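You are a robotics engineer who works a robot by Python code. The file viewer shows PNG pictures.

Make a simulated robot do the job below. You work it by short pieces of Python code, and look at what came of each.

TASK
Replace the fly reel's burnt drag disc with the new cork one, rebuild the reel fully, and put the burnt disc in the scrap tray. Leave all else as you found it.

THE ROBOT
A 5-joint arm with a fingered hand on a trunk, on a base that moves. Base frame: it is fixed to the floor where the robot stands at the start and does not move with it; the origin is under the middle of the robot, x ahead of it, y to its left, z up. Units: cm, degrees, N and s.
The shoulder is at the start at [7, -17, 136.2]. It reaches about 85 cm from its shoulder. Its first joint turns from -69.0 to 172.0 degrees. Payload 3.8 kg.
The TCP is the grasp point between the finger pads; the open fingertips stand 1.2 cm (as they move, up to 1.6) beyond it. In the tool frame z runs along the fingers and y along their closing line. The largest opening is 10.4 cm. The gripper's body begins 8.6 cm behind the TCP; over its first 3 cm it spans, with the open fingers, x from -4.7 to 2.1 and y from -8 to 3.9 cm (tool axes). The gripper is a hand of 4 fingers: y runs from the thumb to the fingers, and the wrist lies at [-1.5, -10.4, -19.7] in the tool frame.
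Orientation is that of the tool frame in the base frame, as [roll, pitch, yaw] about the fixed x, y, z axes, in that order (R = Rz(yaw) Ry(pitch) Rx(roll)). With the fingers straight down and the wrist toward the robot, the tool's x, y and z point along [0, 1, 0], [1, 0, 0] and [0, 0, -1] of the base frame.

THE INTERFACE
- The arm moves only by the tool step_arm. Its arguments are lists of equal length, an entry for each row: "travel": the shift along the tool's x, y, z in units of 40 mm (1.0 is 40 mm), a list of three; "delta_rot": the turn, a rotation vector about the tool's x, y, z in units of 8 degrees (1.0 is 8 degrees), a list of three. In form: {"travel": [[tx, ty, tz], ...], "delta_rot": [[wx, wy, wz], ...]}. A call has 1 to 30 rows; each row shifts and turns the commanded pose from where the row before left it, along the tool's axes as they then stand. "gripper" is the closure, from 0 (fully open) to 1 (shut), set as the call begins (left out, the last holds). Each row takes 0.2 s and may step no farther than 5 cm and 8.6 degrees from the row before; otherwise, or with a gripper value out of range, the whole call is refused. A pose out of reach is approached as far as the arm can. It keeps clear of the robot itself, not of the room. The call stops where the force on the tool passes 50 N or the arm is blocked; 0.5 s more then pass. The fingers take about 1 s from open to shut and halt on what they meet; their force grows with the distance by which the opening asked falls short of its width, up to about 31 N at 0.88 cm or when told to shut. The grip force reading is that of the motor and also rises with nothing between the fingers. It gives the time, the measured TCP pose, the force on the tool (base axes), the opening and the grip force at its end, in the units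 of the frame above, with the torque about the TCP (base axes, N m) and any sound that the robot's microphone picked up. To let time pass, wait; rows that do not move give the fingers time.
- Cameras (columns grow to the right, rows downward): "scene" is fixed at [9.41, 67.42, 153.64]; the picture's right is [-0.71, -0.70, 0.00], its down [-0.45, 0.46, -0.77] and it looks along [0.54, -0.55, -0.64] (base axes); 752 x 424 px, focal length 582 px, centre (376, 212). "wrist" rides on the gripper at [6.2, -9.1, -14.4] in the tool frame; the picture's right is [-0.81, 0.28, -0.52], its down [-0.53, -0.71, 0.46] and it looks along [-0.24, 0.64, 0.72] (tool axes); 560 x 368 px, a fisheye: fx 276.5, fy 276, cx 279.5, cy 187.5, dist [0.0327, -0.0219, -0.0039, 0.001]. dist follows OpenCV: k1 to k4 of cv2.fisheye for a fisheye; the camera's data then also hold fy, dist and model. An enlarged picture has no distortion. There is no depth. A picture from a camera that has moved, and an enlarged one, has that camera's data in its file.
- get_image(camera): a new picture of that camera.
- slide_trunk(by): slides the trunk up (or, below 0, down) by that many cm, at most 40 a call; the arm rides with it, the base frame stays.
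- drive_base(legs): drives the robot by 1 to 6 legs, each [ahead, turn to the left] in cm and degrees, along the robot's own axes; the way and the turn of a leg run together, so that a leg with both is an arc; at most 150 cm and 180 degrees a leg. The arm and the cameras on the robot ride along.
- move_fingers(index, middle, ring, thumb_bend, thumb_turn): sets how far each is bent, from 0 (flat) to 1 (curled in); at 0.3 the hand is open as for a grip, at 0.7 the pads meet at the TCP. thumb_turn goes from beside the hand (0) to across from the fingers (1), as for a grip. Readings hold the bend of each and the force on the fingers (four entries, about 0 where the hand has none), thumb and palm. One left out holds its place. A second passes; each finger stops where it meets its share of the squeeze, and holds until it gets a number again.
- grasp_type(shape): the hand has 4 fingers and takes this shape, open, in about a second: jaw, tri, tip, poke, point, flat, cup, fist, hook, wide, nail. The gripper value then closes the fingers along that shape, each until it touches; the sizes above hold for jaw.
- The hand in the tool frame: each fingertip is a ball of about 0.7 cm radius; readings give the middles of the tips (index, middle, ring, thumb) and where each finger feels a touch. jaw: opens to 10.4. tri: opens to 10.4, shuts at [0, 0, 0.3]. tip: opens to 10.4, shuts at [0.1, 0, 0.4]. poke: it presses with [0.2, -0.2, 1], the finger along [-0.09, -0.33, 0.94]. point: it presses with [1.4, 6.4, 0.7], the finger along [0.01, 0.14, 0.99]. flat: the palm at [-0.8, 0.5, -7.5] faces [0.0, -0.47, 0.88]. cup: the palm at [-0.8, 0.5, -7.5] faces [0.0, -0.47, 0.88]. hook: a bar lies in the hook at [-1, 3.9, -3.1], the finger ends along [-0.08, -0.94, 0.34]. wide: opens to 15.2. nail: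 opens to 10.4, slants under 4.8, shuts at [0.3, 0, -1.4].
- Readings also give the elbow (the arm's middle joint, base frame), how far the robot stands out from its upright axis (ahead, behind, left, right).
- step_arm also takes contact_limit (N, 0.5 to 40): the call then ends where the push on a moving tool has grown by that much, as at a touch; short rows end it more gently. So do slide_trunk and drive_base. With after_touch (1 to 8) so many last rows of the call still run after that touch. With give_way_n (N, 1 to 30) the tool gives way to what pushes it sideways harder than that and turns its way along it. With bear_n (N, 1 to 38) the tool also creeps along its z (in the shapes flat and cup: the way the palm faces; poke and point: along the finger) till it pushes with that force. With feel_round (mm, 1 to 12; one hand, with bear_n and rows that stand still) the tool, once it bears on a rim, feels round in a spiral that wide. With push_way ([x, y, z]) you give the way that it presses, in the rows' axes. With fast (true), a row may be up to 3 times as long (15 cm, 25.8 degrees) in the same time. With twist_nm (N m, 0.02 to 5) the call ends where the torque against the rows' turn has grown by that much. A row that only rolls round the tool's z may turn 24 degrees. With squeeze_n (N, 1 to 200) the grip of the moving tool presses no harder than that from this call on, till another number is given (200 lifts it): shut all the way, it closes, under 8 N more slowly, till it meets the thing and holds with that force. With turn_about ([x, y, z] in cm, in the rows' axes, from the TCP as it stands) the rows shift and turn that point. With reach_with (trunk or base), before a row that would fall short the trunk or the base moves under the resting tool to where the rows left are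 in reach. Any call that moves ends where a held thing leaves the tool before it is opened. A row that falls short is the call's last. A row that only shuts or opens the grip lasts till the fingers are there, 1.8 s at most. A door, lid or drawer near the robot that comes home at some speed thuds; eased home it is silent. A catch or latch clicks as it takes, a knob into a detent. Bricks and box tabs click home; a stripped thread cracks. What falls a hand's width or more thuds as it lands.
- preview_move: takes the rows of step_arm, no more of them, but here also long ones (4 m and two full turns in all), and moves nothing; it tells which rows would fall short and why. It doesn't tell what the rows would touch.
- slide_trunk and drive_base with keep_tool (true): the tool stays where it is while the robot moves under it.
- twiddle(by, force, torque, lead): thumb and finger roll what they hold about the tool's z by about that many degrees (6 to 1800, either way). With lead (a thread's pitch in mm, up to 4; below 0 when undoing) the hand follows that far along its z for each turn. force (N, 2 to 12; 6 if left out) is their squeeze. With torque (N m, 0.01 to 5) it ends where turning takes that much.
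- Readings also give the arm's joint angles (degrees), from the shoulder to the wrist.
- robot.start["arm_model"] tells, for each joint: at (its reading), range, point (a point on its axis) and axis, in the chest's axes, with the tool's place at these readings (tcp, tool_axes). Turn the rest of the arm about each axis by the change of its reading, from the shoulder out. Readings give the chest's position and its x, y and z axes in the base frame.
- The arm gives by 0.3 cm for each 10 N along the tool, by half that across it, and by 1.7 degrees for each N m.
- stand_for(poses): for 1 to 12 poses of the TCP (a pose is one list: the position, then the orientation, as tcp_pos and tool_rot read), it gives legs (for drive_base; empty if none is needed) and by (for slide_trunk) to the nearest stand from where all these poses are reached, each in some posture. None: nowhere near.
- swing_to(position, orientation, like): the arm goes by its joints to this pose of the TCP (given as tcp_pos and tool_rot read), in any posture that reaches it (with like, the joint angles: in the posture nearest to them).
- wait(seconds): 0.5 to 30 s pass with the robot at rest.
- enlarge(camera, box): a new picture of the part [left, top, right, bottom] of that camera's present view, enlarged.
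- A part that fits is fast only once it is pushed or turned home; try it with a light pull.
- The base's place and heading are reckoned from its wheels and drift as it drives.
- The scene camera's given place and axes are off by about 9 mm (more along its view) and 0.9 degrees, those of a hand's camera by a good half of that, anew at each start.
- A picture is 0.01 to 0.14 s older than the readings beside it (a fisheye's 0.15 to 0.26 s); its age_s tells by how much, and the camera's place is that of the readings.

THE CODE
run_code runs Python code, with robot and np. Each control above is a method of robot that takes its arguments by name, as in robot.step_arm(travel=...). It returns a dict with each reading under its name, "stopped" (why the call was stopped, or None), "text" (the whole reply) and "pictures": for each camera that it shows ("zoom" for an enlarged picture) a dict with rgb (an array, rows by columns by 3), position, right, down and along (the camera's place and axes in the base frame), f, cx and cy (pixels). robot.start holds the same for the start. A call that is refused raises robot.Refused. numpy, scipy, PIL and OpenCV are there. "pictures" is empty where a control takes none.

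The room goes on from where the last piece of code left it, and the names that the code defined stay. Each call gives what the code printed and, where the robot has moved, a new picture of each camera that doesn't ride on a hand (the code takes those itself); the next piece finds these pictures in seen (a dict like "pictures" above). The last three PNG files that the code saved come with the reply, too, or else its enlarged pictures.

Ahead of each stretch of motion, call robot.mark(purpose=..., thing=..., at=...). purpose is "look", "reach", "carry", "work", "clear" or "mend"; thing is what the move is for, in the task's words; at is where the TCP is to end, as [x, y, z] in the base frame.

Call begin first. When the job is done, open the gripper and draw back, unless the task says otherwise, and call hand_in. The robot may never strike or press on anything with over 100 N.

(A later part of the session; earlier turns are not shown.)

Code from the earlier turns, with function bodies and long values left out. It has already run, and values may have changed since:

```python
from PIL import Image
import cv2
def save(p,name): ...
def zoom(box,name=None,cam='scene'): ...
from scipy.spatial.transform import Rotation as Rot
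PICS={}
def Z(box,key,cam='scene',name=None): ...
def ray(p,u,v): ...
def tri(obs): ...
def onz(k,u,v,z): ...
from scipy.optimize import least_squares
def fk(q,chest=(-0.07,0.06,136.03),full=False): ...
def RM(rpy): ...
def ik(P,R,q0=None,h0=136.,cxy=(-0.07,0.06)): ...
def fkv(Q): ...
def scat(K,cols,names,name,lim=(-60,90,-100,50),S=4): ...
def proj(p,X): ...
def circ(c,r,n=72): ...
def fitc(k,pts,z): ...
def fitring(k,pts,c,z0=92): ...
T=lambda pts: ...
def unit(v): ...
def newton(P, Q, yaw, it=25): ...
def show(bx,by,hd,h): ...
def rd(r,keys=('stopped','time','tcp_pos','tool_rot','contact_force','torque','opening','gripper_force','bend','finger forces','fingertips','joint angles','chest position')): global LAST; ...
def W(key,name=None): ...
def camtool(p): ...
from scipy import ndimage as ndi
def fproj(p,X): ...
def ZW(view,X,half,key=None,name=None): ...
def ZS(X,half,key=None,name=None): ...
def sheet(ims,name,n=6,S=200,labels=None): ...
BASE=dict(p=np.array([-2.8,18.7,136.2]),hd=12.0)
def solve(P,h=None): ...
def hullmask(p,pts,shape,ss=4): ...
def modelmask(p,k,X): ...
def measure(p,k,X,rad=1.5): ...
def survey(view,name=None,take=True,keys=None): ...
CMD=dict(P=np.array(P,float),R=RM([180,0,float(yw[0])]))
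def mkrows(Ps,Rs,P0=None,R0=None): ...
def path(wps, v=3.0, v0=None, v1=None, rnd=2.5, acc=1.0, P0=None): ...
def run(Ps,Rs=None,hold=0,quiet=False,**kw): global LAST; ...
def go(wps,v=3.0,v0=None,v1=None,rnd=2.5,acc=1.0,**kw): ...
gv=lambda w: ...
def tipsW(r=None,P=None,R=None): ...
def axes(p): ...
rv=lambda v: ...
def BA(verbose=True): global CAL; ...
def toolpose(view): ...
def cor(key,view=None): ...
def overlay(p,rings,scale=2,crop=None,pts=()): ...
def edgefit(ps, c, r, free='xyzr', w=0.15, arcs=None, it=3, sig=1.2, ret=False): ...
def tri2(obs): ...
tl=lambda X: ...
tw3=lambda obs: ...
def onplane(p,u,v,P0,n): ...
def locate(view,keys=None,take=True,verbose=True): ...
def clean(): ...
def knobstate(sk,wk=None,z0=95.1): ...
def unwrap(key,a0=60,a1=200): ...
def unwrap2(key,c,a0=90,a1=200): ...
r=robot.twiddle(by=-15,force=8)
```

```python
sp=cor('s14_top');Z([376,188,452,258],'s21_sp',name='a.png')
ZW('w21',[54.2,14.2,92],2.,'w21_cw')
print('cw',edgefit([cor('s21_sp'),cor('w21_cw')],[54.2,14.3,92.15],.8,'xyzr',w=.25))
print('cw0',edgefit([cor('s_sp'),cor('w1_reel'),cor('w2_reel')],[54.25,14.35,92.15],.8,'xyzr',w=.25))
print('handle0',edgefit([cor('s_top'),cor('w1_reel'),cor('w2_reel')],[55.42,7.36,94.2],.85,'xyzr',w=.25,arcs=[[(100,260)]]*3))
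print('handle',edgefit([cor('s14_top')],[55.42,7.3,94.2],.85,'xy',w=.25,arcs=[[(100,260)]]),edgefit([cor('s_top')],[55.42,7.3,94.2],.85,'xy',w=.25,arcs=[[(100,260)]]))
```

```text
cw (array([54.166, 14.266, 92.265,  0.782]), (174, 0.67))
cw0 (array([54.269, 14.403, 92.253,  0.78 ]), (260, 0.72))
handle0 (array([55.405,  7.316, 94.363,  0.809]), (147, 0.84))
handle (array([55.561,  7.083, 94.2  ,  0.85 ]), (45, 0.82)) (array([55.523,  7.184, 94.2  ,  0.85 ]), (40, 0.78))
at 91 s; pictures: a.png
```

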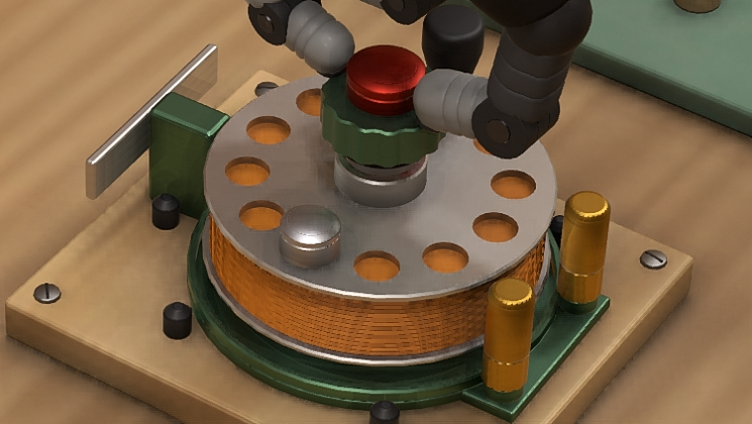

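```python
def rebase(view):
    CMD['P']=CAL['T'][view][0].copy();CMD['R']=CAL['T'][view][1].copy()
rebase('w20')
robot.mark(purpose='reach',thing='handle knob',at=[55.52,7.02,92.4])
P0=CMD['P'].copy()
r=go([P0+[0,0,.6],[55.3,8.2,94.0],[55.52,7.02,92.4]],v=1.0,v0=.25,rnd=[.5,1.],gripper=gv(3.2))
r=run([CMD['P']],gripper=1.0,squeeze_n=6,hold=1)
W('w22');locate('w22');ZS([55.4,7.2,93],3.5,'s22','a.png')
robot.mark(purpose='work',thing='handle knob',at=[55.52,7.02,93.0])
P0=CMD['P'].copy()
r=run([P0+[0,0,d] for d in(.15,.3,.45,.6)],hold=2)
W('w23');locate('w23');ZS([55.4,7.2,93],3.5,'s23','b.png');ZW('w23',[55.4,7.2,93],3.5,'w23_t','c.png')
```

```text
stopped: None | time: 92.9 | tcp_pos: [55.58, 7.04, 92.36] | tool_rot: [180.0, 0.1, 87.4] | contact_force: [-0.1, 0.1, 0.3] | torque: [0.01, -0.01, -0.01] | opening: 3.23 | gripper_force: 0.0 | bend: [0.7, 0.93, 0.95, 0.5, 1.0] | finger forces: [0.0, 0.1, 0.1, 0.1, 0.0, 0.1] | fingertips: [[0.17, 2.28, -1.45], [-0.85, -0.39, -4.65], [-2.44, -0.72, -5.44], [0.18, -2.46, -1.49]] | joint angles: [11.9, 9.8, 0.0, 100.6, 0.0, -76.8, 15.8] | chest position: [-2.68, 18.7, 136.12]
  extra: {"joints allow a turn about the tool's z of": [0.0, 0.0]}
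  cmd [55.52  7.02 92.4 ] meas-cmd [ 0.06  0.02 -0.04] rows 6
stopped: None | time: 94.8 | tcp_pos: [55.58, 7.04, 92.37] | tool_rot: [180.0, 0.1, 87.4] | contact_force: [0.5, -0.2, -0.6] | torque: [0.04, -0.01, 0.02] | opening: 1.11 | gripper_force: 6.0 | bend: [0.74, 0.97, 0.99, 0.5, 1.0] | finger forces: [6.4, 0.0, 0.0, 0.1, 6.5, 0.1] | fingertips: [[0.37, 1.17, -1.34], [-0.75, -0.27, -5.34], [-2.42, -0.7, -6.12], [0.29, -1.55, -1.53]] | joint angles: [11.9, 9.7, 0.0, 100.6, 0.0, -76.8, 15.7] | chest position: [-2.68, 18.7, 136.12]
  extra: {'mean force': [0.03, -0.36, 0.13], 'touch': [[0.25, 0.77, -1.3], None, None, [0.34, -0.86, -1.55]], "joints allow a turn about the tool's z of": [0.0, 0.0]}
  cmd [55.52  7.02 92.4 ] meas-cmd [ 0.06  0.02 -0.03] rows 2
w22 TCP [55.657  7.024 92.409] rpy [-179.9     0.18   87.3 ] n ['p3', 'p4', 's2', 'b_nl', 'b_nr', 'b_fl'] res 0.008 adj [ 0.09  0.02  0.04 -0.01 -0.    0.04]
stopped: None | time: 96.2 | tcp_pos: [55.54, 7.04, 92.81] | tool_rot: [-179.9, 0.3, 87.4] | contact_force: [-0.4, 2.1, -3.8] | torque: [-0.05, -0.02, -0.03] | opening: 1.08 | gripper_force: 6.5 | bend: [0.74, 1.0, 1.0, 0.5, 1.0] | finger forces: [5.1, 0.0, 0.0, 0.1, 5.4, 0.1] | fingertips: [[0.37, 1.17, -1.34], [-0.79, -0.35, -5.8], [-2.49, -0.53, -6.61], [0.29, -1.55, -1.53]] | joint angles: [12.1, 9.8, 0.0, 101.4, 0.0, -77.8, 15.7] | chest position: [-2.56, 18.86, 136.15]
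  extra: {'mean force': [-0.3, 2.83, -4.17], 'touch': [[0.32, 0.73, -1.27], None, None, [0.29, -0.93, -1.53]], "joints allow a turn about the tool's z of": [0.0, 0.0]}
  cmd [55.52  7.02 93.  ] meas-cmd [ 0.02  0.02 -0.19] rows 6
w23 TCP [55.612  7.029 92.824] rpy [-179.88    0.27   87.31] n ['p3', 'p4', 's2', 'b_nl', 'b_nr', 'b_fl'] res 0.01 adj [ 0.13 -0.    0.03 -0.05  0.   -0.  ]
at 96 s; pictures: scene, a.png, b.png, c.png
```

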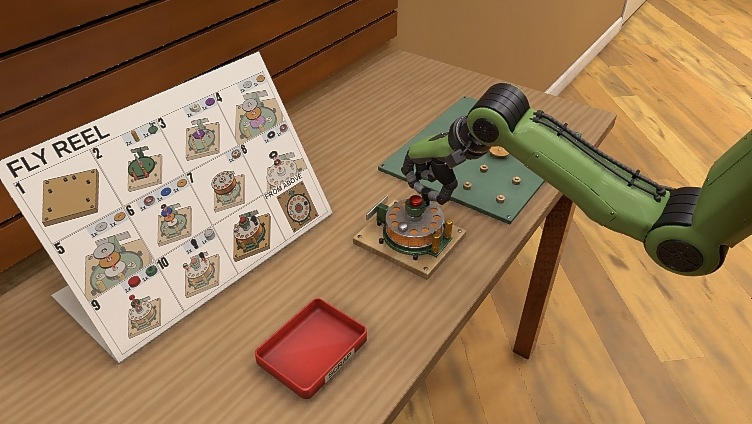

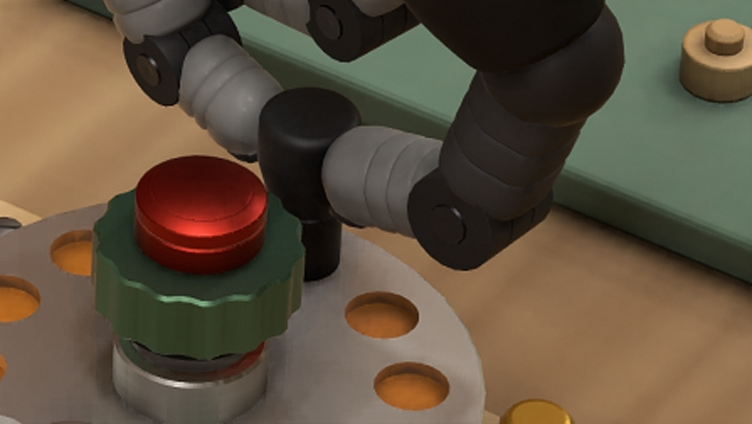

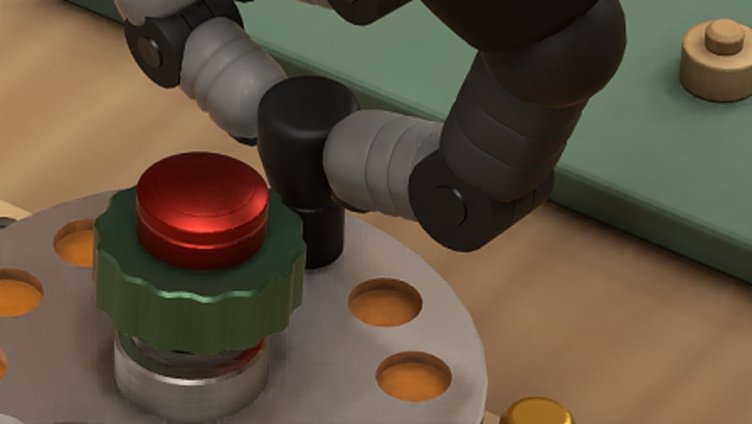

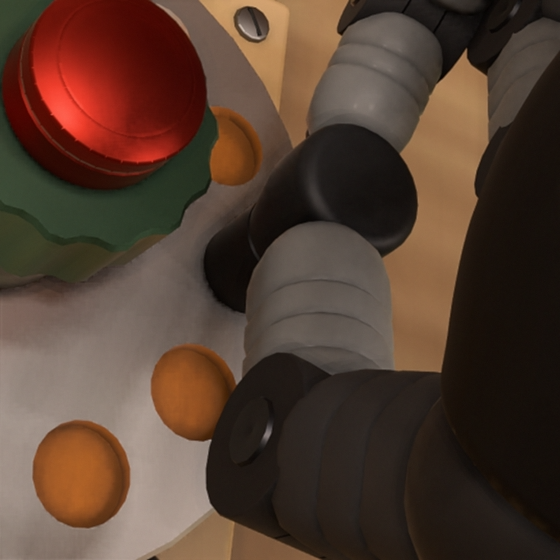

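```python
P0=CMD['P'].copy()
robot.mark(purpose='clear',thing='handle knob',at=[55.52,7.02,92.4])
r=run([P0+[0,0,-d] for d in(.2,.4,.6)],quiet=True)
robot.mark(purpose='reach',thing='drag knob',at=[54.85,10.75,93.95])
P0=CMD['P'].copy()
Ps=np.vstack([[P0,P0],path([[55.5,7.2,94.6],[54.85,10.75,94.6]],v=1.0,v0=.3,rnd=1.)])
r=run(Ps,gripper=gv(4.6))
r=robot.grasp_type(shape='tip');rd(r)
r=run([CMD['P']-[0,0,.2],CMD['P']-[0,0,.45],CMD['P']-[0,0,.62]],gripper=gv(4.4),hold=2)
W('w24');locate('w24');Z([396,188,432,224],'s24_top');ZW('w24',[54.8,10.75,94.6],2.2,'w24_c','b.png');ZS([54.85,10.85,90.5],7,'s24b','a.png')
knobstate('s24_top','w24_c');print(tipsW(P=CAL['T']['w24'][0],R=CAL['T']['w24'][1]).round(2))
```

```text
stopped: None | time: 100.8 | tcp_pos: [54.92, 10.81, 94.54] | tool_rot: [179.9, 0.1, 94.0] | contact_force: [-0.1, -0.3, -0.9] | torque: [-0.02, 0.0, 0.01] | opening: 4.64 | gripper_force: 0.1 | bend: [0.61, 0.93, 0.95, 0.39, 1.0] | finger forces: [0.0, 0.0, 0.0, 0.0, 0.1, 0.0] | fingertips: [[0.13, 2.95, -1.31], [-0.75, -0.42, -4.66], [-2.55, -0.66, -5.46], [0.09, -3.05, -1.46]] | joint angles: [13.0, 5.4, 0.0, 104.2, 0.0, -80.6, 8.6] | chest position: [-2.68, 18.7, 136.09]
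  extra: {"joints allow a turn about the tool's z of": [0.0, 0.0]}
  cmd [54.85 10.75 94.6 ] meas-cmd [ 0.07  0.06 -0.06] rows 8
stopped: None | time: 101.7 | tcp_pos: [54.92, 10.83, 94.52] | tool_rot: [179.9, 0.0, 93.9] | contact_force: [0.0, -0.1, 0.6] | torque: [-0.02, -0.01, -0.01] | opening: 9.1 | gripper_force: 0.1 | bend: [0.33, 0.93, 0.95, 0.34, 0.97] | finger forces: [0.0, 0.1, 0.1, 0.0, 0.1, 0.0] | fingertips: [[-0.09, 5.61, 0.35], [-0.75, -0.42, -4.66], [-2.55, -0.66, -5.46], [-0.01, -5.78, 0.21]] | joint angles: [13.1, 5.4, 0.0, 104.2, 0.0, -80.6, 8.7] | chest position: [-2.68, 18.68, 136.09]
stopped: None | time: 103.3 | tcp_pos: [54.87, 10.68, 93.81] | tool_rot: [179.9, 0.0, 94.0] | contact_force: [0.4, 0.2, 0.1] | torque: [0.0, 0.0, 0.03] | opening: 4.56 | gripper_force: 0.1 | bend: [0.53, 0.93, 0.95, 0.52, 1.0] | finger forces: [0.0, 0.0, 0.1, 0.0, 0.0, 0.0] | fingertips: [[-0.1, 2.77, 0.45], [-0.88, -0.43, -4.68], [-2.55, -0.66, -5.46], [-0.04, -3.21, 0.29]] | joint angles: [12.6, 5.3, 0.0, 103.4, 0.0, -79.3, 8.7] | chest position: [-2.67, 18.68, 136.09]
  extra: {'mean force': [-0.01, -0.02, 0.0], "joints allow a turn about the tool's z of": [0.0, 0.0]}
  cmd [54.85 10.75 93.98] meas-cmd [ 0.02 -0.07 -0.17] rows 5
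w24 TCP [54.869 10.791 93.869] rpy [ 1.7995e+02 -1.0000e-02  9.3950e+01] n ['p2', 'p4', 'p5', 'b_nl', 'b_nr', 'b_fl', 'p9'] res 0.006 adj [ 0.05  0.08  0.01  0.03 -0.    0.02]
hub [54.843 10.773] (46, 0.96) cap at [54.832 10.764 95.124] (88, 0.85)
  two-view cap (array([54.803, 10.75 , 95.12 ,  1.025]), (177, 0.72))
[[57.64 10.88 93.42]
 [54.5   9.88 98.55]
 [54.38  8.2  99.33]
 [51.67 10.53 93.58]]
at 103 s; pictures: scene, b.png, a.png
```

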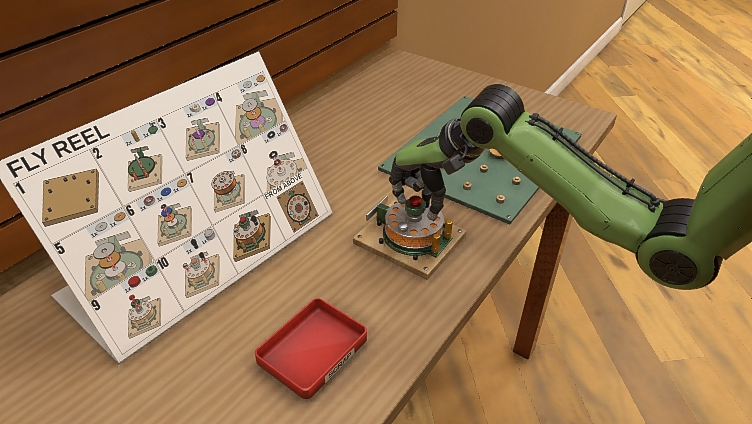

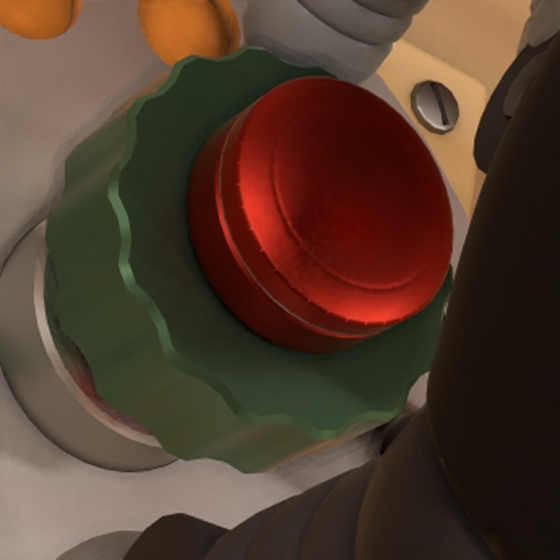

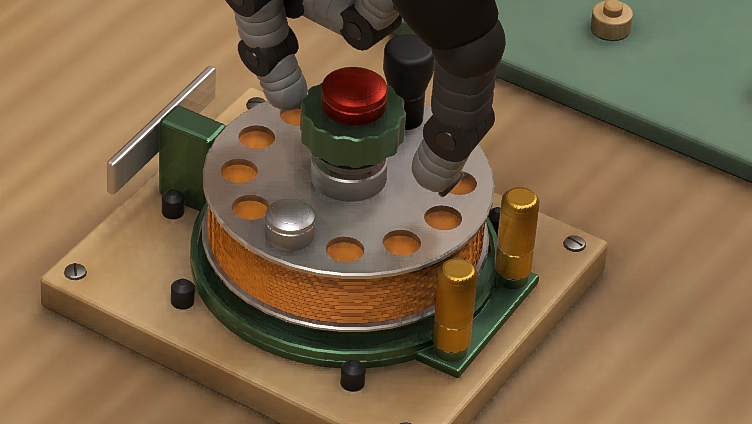

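```python
def flutes(key,c,z=94.22,name=None):
    # phase of the 14 lobes from the bright chamfer line, degrees (CCW from above)
    p=cor(key);A=np.radians(np.linspace(105,185,400));rs=np.linspace(1.45,1.85,60);G=[]
    for r in rs:
        uv=proj(p,np.c_[c[0]+r*np.cos(A),c[1]+r*np.sin(A),np.full(len(A),z)])
        G.append(np.stack([ndi.map_coordinates(p['rgb'][...,ch].astype(float),uv.T[::-1],order=1) for ch in range(3)],1))
    G=np.array(G);g=ndi.gaussian_filter(G[...,1]*2-G[...,0],1.5);rr=rs[g.argmax(0)]
    M=np.c_[np.ones(400),A,A*A,np.cos(14*A),np.sin(14*A)];co=np.linalg.lstsq(M,rr,rcond=None)[0]
    return round(np.degrees(np.arctan2(co[4],co[3]))/14,1),round(np.hypot(*co[3:]),3),G.astype(np.uint8)
print(flutes('w24_c',[54.81,10.75])[:2],flutes('w20_c',[54.81,10.75])[:2],flutes('w8_c',[54.74,10.905])[:2],flutes('w3_cap',[54.83,10.853])[:2])
robot.mark(purpose='work',thing='drag knob (unscrew)',at=[54.87,10.79,93.87])
r=robot.twiddle(by=-40,force=12);rd(r)
W('w25');locate('w25');Z([396,188,432,224],'s25_top');ZW('w25',[54.8,10.75,94.6],2.2,'w25_c','b.png');ZS([54.85,10.85,90.5],7,'s25b','a.png')
X=knobstate('s25_top','w25_c');print(flutes('w25_c',X[:2]-[.02,.01])[:2])
```

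```text
(np.float64(9.5), np.float64(0.036)) (np.float64(5.4), np.float64(0.057)) (np.float64(4.5), np.float64(0.043)) (np.float64(7.3), np.float64(0.05))
stopped: it turns too hard, or the strokes slip, at about 0.19 N m | time: 111.0 | tcp_pos: [54.88, 10.7, 93.97] | tool_rot: [179.9, 0.0, 93.9] | contact_force: [-0.1, 0.2, 0.2] | torque: [0.0, -0.02, 0.0] | opening: 4.04 | gripper_force: 0.1 | bend: [0.55, 0.92, 0.94, 0.56, 1.0] | finger forces: [0.1, 0.0, 0.0, 0.1, 0.0, 0.0] | fingertips: [[0.47, 2.66, 0.42], [-0.83, -0.42, -4.64], [-2.58, -0.69, -5.4], [-0.28, -2.86, 0.3]] | joint angles: [12.7, 5.4, 0.0, 103.4, 0.0, -79.4, 8.7] | chest position: [-2.67, 18.66, 136.09]
  extra: {'mean force': [-0.08, 0.55, -0.16], 'fingers rolled': -26.0, 'strokes': 2}
w25 TCP [54.935 10.729 93.984] rpy [1.7999e+02 2.0000e-02 9.3890e+01] n ['p2', 'p4', 'p5', 'b_nl', 'b_nr', 'b_fl', 'p9'] res 0.01 adj [ 0.01  0.07  0.04 -0.09 -0.01  0.1 ]
hub [54.84  10.773] (46, 0.91) cap at [54.83  10.765 95.126] (88, 0.85)
  two-view cap (array([54.842, 10.732, 95.098,  1.025]), (177, 0.85))
(np.float64(6.6), np.float64(0.044))
at 111 s; pictures: scene, b.png, a.png
```

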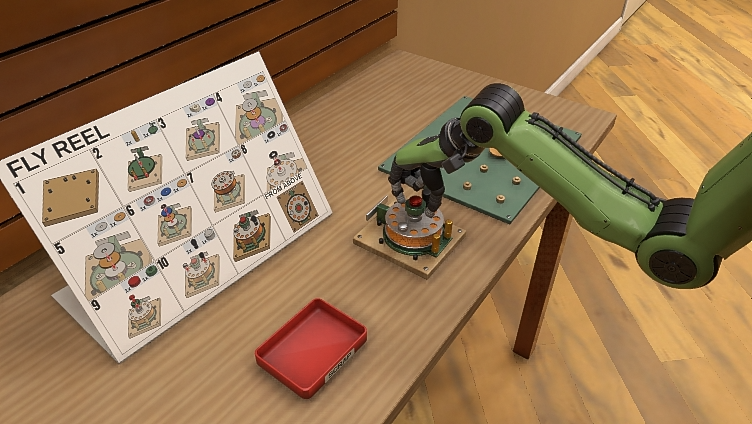

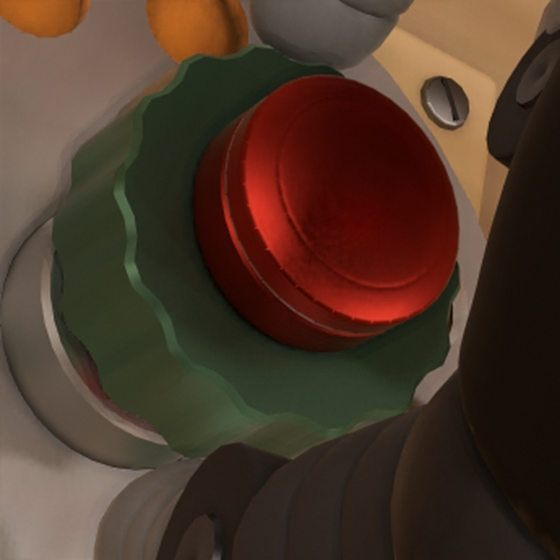

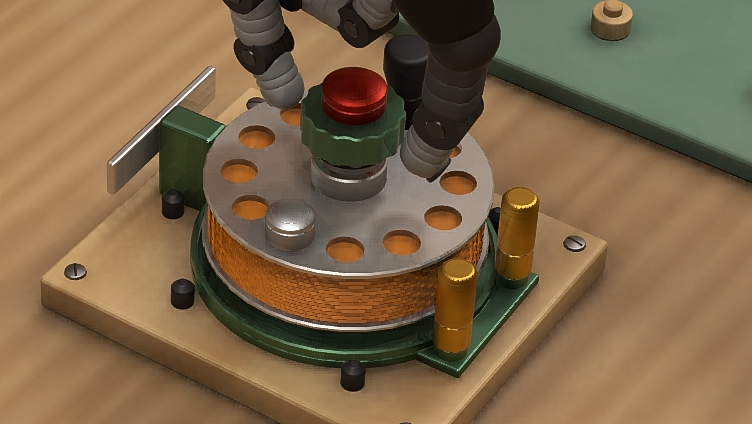

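```python
ims=[]
for k,c in(('w3_cap',[54.85,10.86]),('w8_c',[54.75,10.91]),('w9_c',[54.83,10.75]),('w14_c',[54.83,10.75]),('w24_c',[54.82,10.75]),('w25_c',[54.82,10.75])):
    x,q=edgefit([cor(k)],[*c,95.11],1.025,'xy',w=.1);im=unwrap2(k,x[:2]);cv2.putText(im,k,(5,20),0,.6,(255,255,255),1);ims.append(im)
Image.fromarray(np.vstack(ims)).save('a.png')
```

```text
at 111 s; pictures: a.png
```

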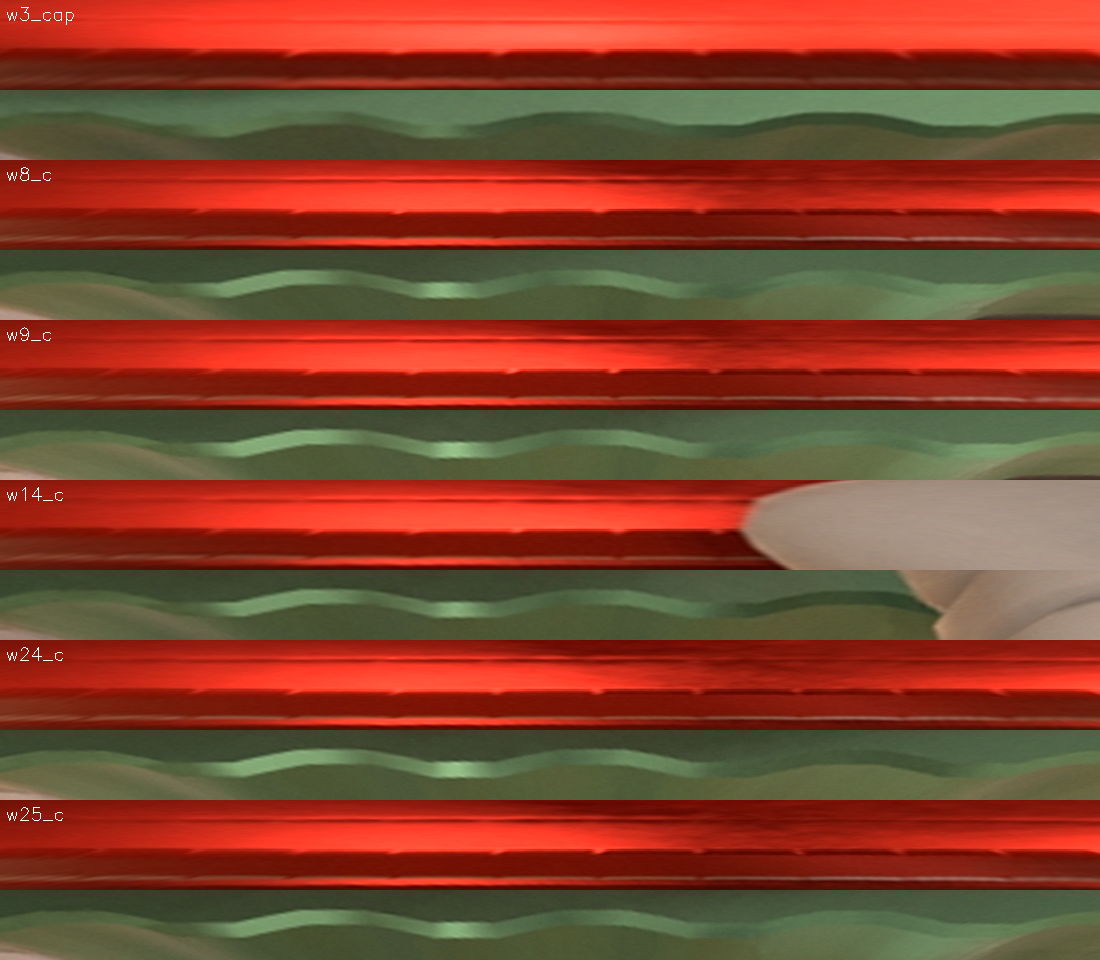

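```python
def big(box,cam='scene',S=500):
    p=zoom(box,None,cam);im=p['rgb'];h,w=im.shape[:2];m=min(h,w)
    return cv2.resize(im[(h-m)//2:(h+m)//2,(w-m)//2:(w+m)//2],(S,S),interpolation=cv2.INTER_CUBIC)
ims=[big([130,142,148,160]),big([194,112,212,130]),big([238,88,260,110]),big([99,238,121,260]),big([143,262,161,280]),big([130,292,154,316])]
Image.fromarray(np.vstack([np.hstack(ims[:3]),np.hstack(ims[3:])])).save('a.png')
W('w25b','b.png')
```

```text
at 111 s; pictures: a.png, b.png
```

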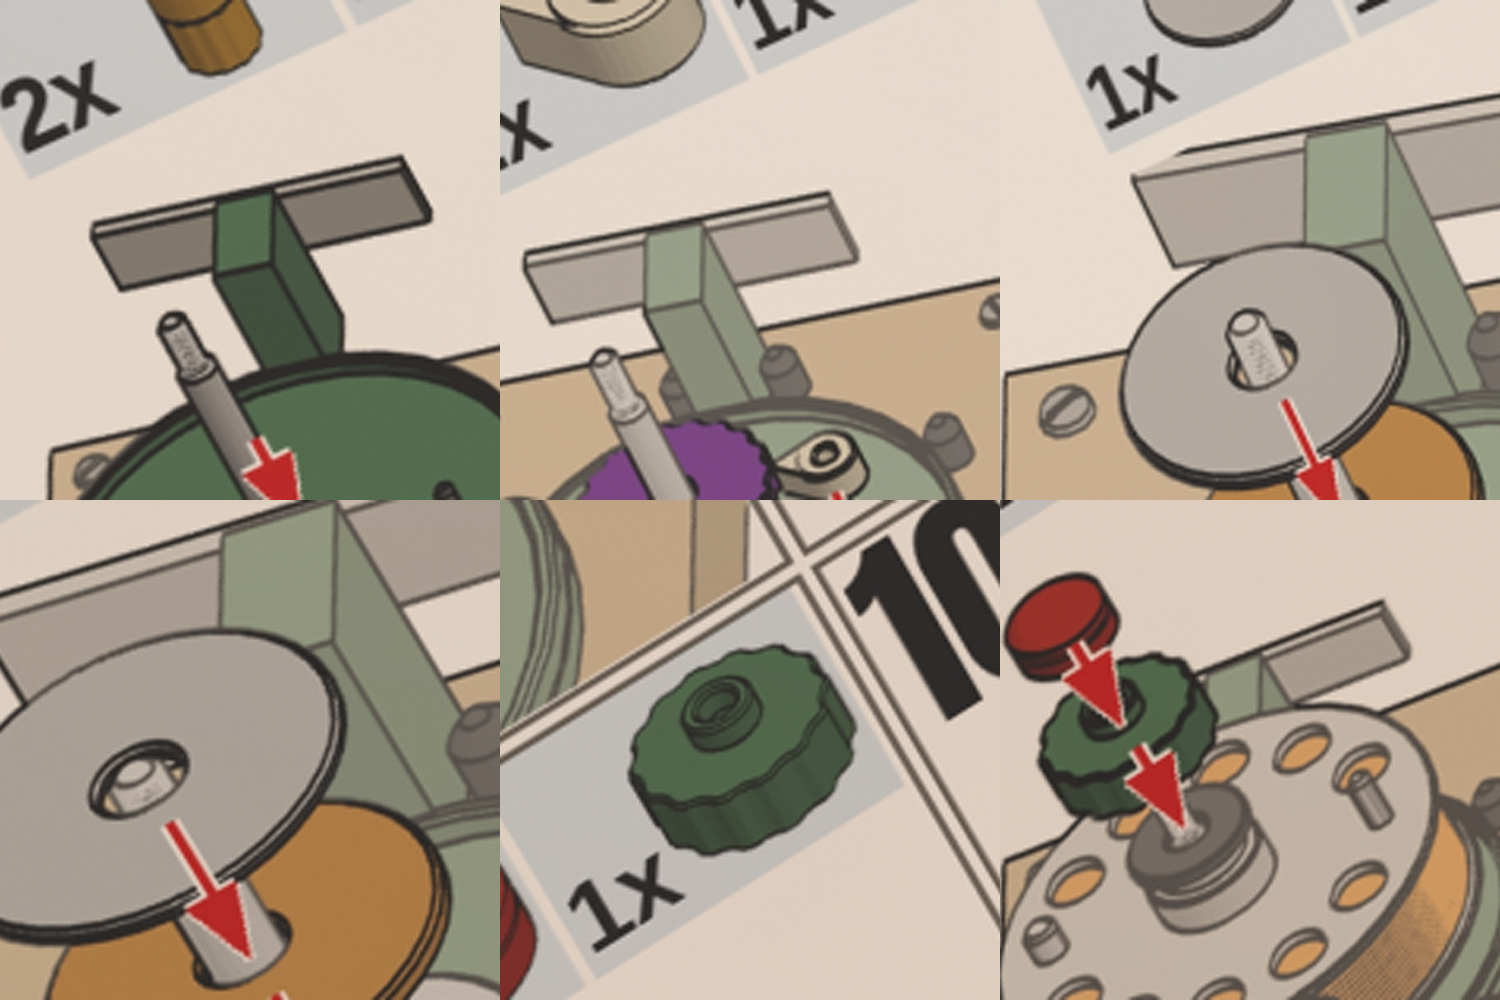

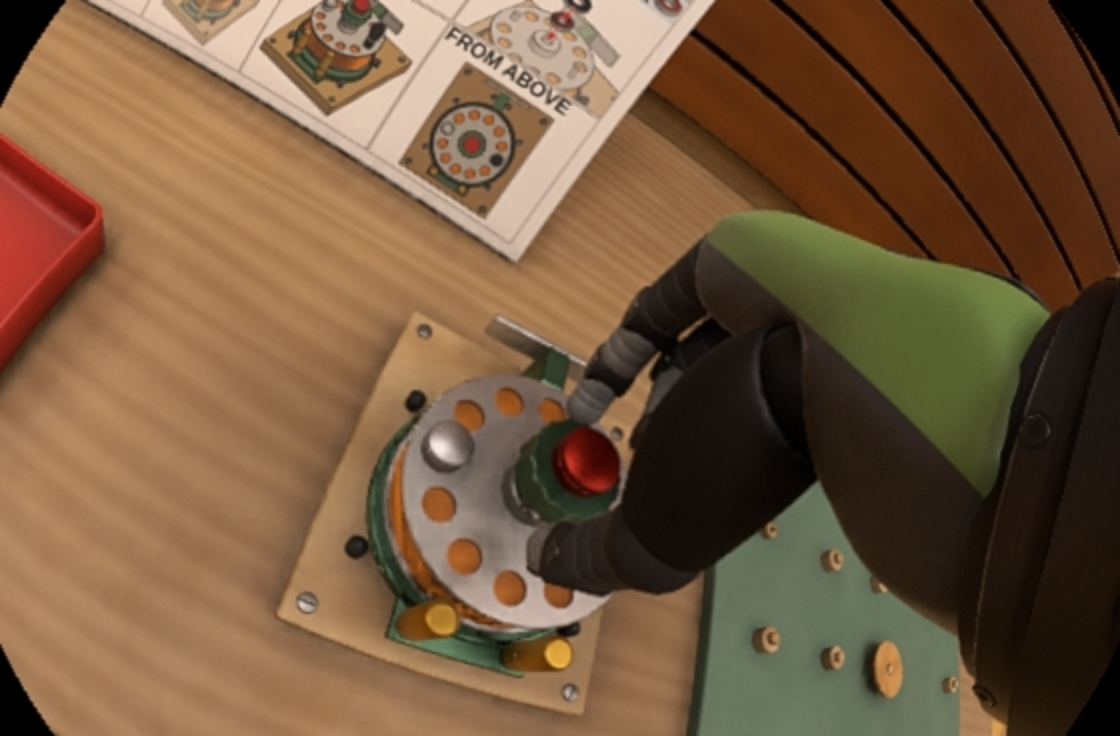

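```python
def family(C,yaws,tp=(0,-.1,.35),h=None):
    Rz=Rot.from_euler('z',BASE['hd'],degrees=True).as_matrix();c=BASE['p'].copy()
    if h is not None: c[2]=h
    q=solve([C])[0][0];out=[];tp=np.array(tp)
    for y in yaws:
        def f(q):
            p,R,_=fkv(q[None]);p=Rz@p[0]+c;R=Rz@R[0];ya=R[:,1]
            return np.r_[p+R@tp-C,30*ya[2],30*((np.arctan2(ya[1],ya[0])-np.radians(y-90)+np.pi)%(2*np.pi)-np.pi)]
        s=least_squares(f,q);q=s.x
        p,R,_=fkv(q[None]);R=Rz@R[0];out.append((np.array(C)-R@tp,R,q.copy(),np.linalg.norm(s.fun)))
    return out
C=np.array([54.82,10.75,93.65])
for ys in(np.arange(94,145,10.),np.arange(94,43,-10.)):
    for y,(p,R,q,e) in zip(ys,family(C,ys)): print(y,q.round(0),'toolz',R[:,2].round(2),'tilt',np.degrees(np.arcsin(R[2,0])).round(1),round(e,3))
```

```text
94.0 [ 13.   5. 103. -79.   8.] toolz [ 0. -0. -1.] tilt -0.1 0.0
104.0 [ 13.   4. 103. -79.  -4.] toolz [ 0.03 -0.11 -0.99] tilt -6.6 0.0
114.0 [ 12.   4. 104. -77. -16.] toolz [ 0.09 -0.21 -0.97] tilt -13.3 0.0
124.0 [ 11.   3. 105. -74. -29.] toolz [ 0.2  -0.3  -0.93] tilt -20.9 0.0
134.0 [  7.   2. 107. -68. -42.] toolz [ 0.35 -0.36 -0.86] tilt -30.2 0.0
144.0 [  2.   1. 108. -55. -57.] toolz [ 0.56 -0.4  -0.73] tilt -43.5 0.0
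94.0 [ 13.   5. 103. -79.   8.] toolz [ 0. -0. -1.] tilt -0.1 0.0
84.0 [ 12.   6. 104. -79.  21.] toolz [ 0.01  0.12 -0.99] tilt 6.7 0.0
74.0 [ 10.   7. 105. -76.  34.] toolz [ 0.07  0.24 -0.97] tilt 14.3 0.0
64.0 [  6.   8. 107. -70.  48.] toolz [ 0.18  0.37 -0.91] tilt 24.2 0.0
54.0 [ -1.  10. 108. -55.  67.] toolz [ 0.38  0.53 -0.76] tilt 40.7 0.0
44.0 [ -8.  11. 100. -23.  88.] toolz [ 0.59  0.69 -0.42] tilt 65.3 2.552
at 111 s; pictures: none, as the robot has not moved
```

```python
rebase('w25')
F=family(C,[94])
r=run([F[0][0]],[F[0][1]],gripper=1.0,squeeze_n=22,hold=3)
ys=np.arange(96,113,2.);F=family(C,ys)
r=run([f[0] for f in F],[f[1] for f in F],twist_nm=0.55,hold=2)
W('w26');locate('w26');Z([396,188,432,224],'s26_top');ZW('w26',[54.8,10.75,94.6],2.6,'w26_c','b.png');ZS([54.85,10.85,90.5],7,'s26b','a.png')
```

```text
stopped: None | time: 112.3 | tcp_pos: [54.94, 10.78, 93.94] | tool_rot: [180.0, 0.0, 93.9] | contact_force: [-3.1, -1.6, -0.6] | torque: [-0.05, 0.03, -0.05] | opening: 2.96 | gripper_force: 22.0 | bend: [0.59, 0.95, 0.97, 0.59, 1.0] | finger forces: [19.2, 0.0, 0.0, 0.0, 21.2, 0.0] | fingertips: [[-0.02, 1.98, 0.26], [-0.74, -0.43, -5.05], [-2.51, -0.71, -5.89], [0.15, -2.08, 0.35]] | joint angles: [12.7, 5.3, 0.0, 103.4, 0.0, -79.5, 8.7] | chest position: [-2.72, 18.68, 136.09]
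  extra: {'mean force': [-1.02, 0.11, 0.01], 'touch': [[0.1, 1.75, 0.35], None, None, [-0.07, -1.7, 0.25]], "joints allow a turn about the tool's z of": [0.0, 0.0]}
  cmd [54.92 10.76 94.  ] meas-cmd [ 0.02  0.02 -0.06] rows 4
stopped: None | time: 114.8 | tcp_pos: [54.9, 10.95, 93.95] | tool_rot: [180.0, 11.8, 111.9] | contact_force: [-1.9, 1.5, 0.2] | torque: [0.08, -0.05, -0.06] | opening: 2.7 | gripper_force: 22.0 | bend: [0.59, 1.0, 1.0, 0.59, 1.0] | finger forces: [18.9, 0.1, 0.1, 0.0, 20.2, 0.0] | fingertips: [[-0.02, 1.98, 0.26], [-0.87, -0.32, -5.9], [-2.49, -0.37, -6.56], [-0.36, -2.06, 0.25]] | joint angles: [12.4, 3.7, 0.0, 103.8, 0.0, -77.8, -13.4] | chest position: [-2.7, 18.7, 136.09]
  extra: {'mean force': [-2.16, 1.83, -0.18], 'touch': [[0.1, 1.73, 0.27], None, None, [-0.39, -1.58, 0.24]], "joints allow a turn about the tool's z of": [0.0, 0.0]}
  cmd [54.89 10.85 93.99] meas-cmd [ 0.01  0.1  -0.04] rows 11
w26 TCP [54.813 10.896 93.926] rpy [-179.93   11.87  111.9 ] n ['p5', 'p6', 'p7', 's1', 'b_nl', 'b_nr', 'b_fl'] res 0.011 adj [-0.05  0.02 -0.01 -0.02  0.02 -0.02]
at 115 s; pictures: scene, b.png, a.png
```

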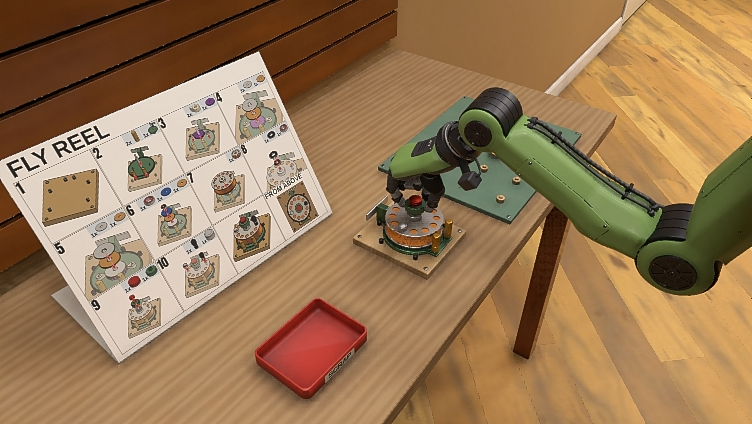

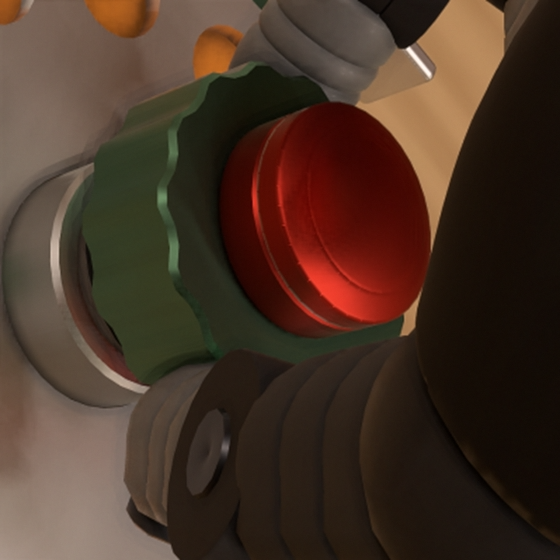

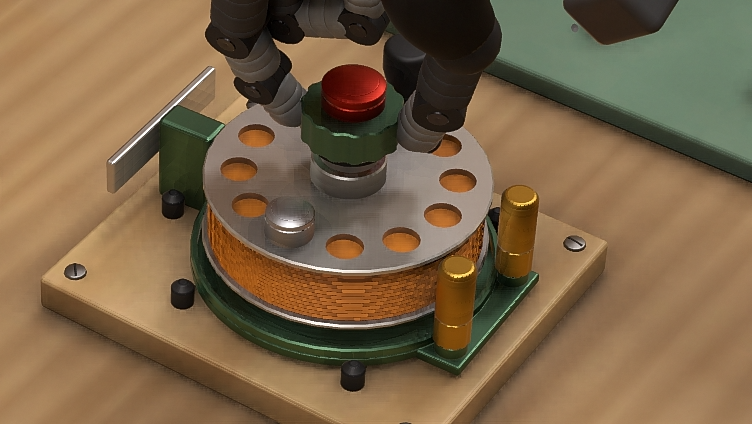

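```python
X=knobstate('s26_top','w26_c')
ims=[]
for k,c in(('w25_c',[54.82,10.75]),('w26_c',X[:2])):
    x,q=edgefit([cor(k)],[*c,95.11],1.025,'xy',w=.15);im=unwrap2(k,x[:2]);cv2.putText(im,k,(5,20),0,.6,(255,255,255),1);ims.append(im)
Image.fromarray(np.vstack(ims)).save('a.png')
a=PICS['s25_top']['rgb'][:,150:600];b=PICS['s26_top']['rgb'][:,150:600]
Image.fromarray(cv2.resize(np.hstack([a,b]),None,fx=1.8,fy=1.8,interpolation=cv2.INTER_CUBIC)).save('b.png')
```

```text
hub [54.922 10.696] (44, 0.95) cap at [54.925 10.699 95.147] (83, 0.87)
  two-view cap (array([54.997, 10.606, 95.051,  1.025]), (149, 0.66))
at 115 s; pictures: a.png, b.png
```

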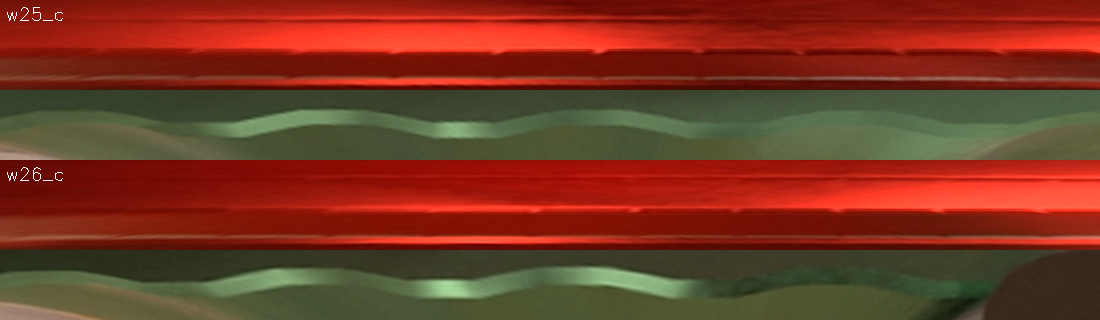

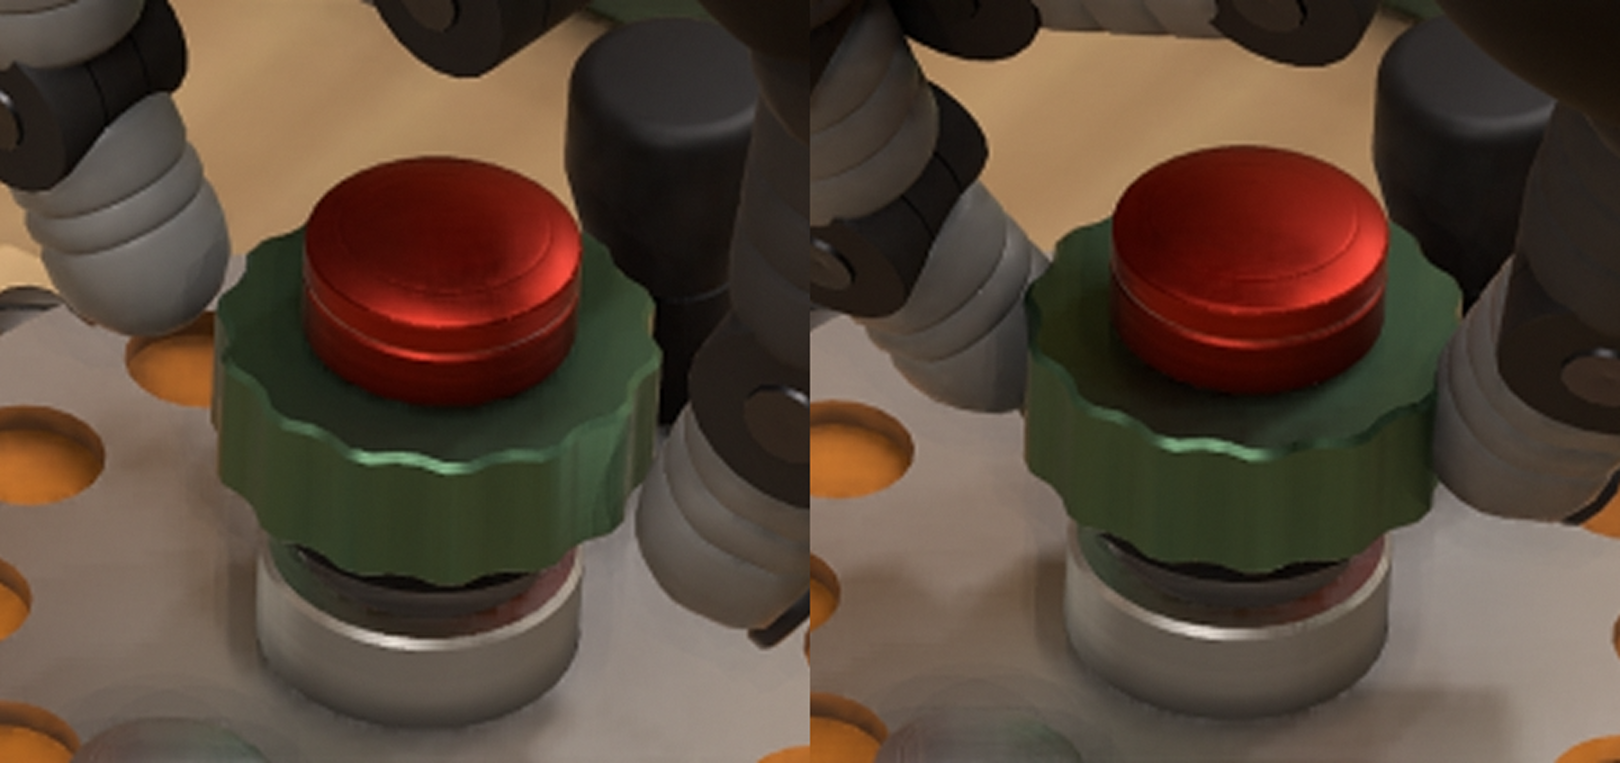

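```python
P0=CMD['P'].copy();R0=CMD['R'].copy()
r=run([P0+[0,0,d] for d in(.0,.1,.2,.3,.4,.5)],[R0]*6,squeeze_n=10,gripper=1.0,hold=2)
W('w27');locate('w27');Z([396,188,432,224],'s27_top');ZS([54.85,10.85,90.5],7,'s27b','a.png')
a=PICS['s26_top']['rgb'][:,150:600];b=PICS['s27_top']['rgb'][:,150:600]
Image.fromarray(cv2.resize(np.hstack([a,b]),None,fx=1.8,fy=1.8,interpolation=cv2.INTER_CUBIC)).save('b.png')
```

```text
stopped: None | time: 116.4 | tcp_pos: [54.88, 11.04, 94.43] | tool_rot: [-179.9, 11.8, 112.0] | contact_force: [-0.2, 0.6, -3.6] | torque: [0.07, 0.0, 0.01] | opening: 2.9 | gripper_force: 10.9 | bend: [0.58, 1.0, 1.0, 0.6, 1.0] | finger forces: [8.7, 0.0, 0.0, 0.0, 8.5, 0.0] | fingertips: [[0.27, 2.24, 0.44], [-0.87, -0.32, -5.9], [-2.49, -0.37, -6.56], [-0.22, -2.06, 0.32]] | joint angles: [12.7, 3.7, 0.0, 104.4, 0.0, -78.8, -13.5] | chest position: [-2.74, 18.71, 136.14]
  extra: {'mean force': [-0.03, 0.13, -3.68], 'touch': [[0.16, 1.75, 0.34], None, None, [-0.33, -1.57, 0.38]], "joints allow a turn about the tool's z of": [0.0, 0.0]}
  cmd [54.89 10.85 94.49] meas-cmd [-0.01  0.19 -0.06] rows 8
w27 TCP [54.912 10.9   94.38 ] rpy [-179.84   11.84  111.99] n ['p5', 'p6', 'p7', 's1', 'b_nl', 'b_nr', 'b_fl'] res 0.007 adj [ 0.04  0.02 -0.02 -0.02  0.    0.01]
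at 116 s; pictures: scene, a.png, b.png
```

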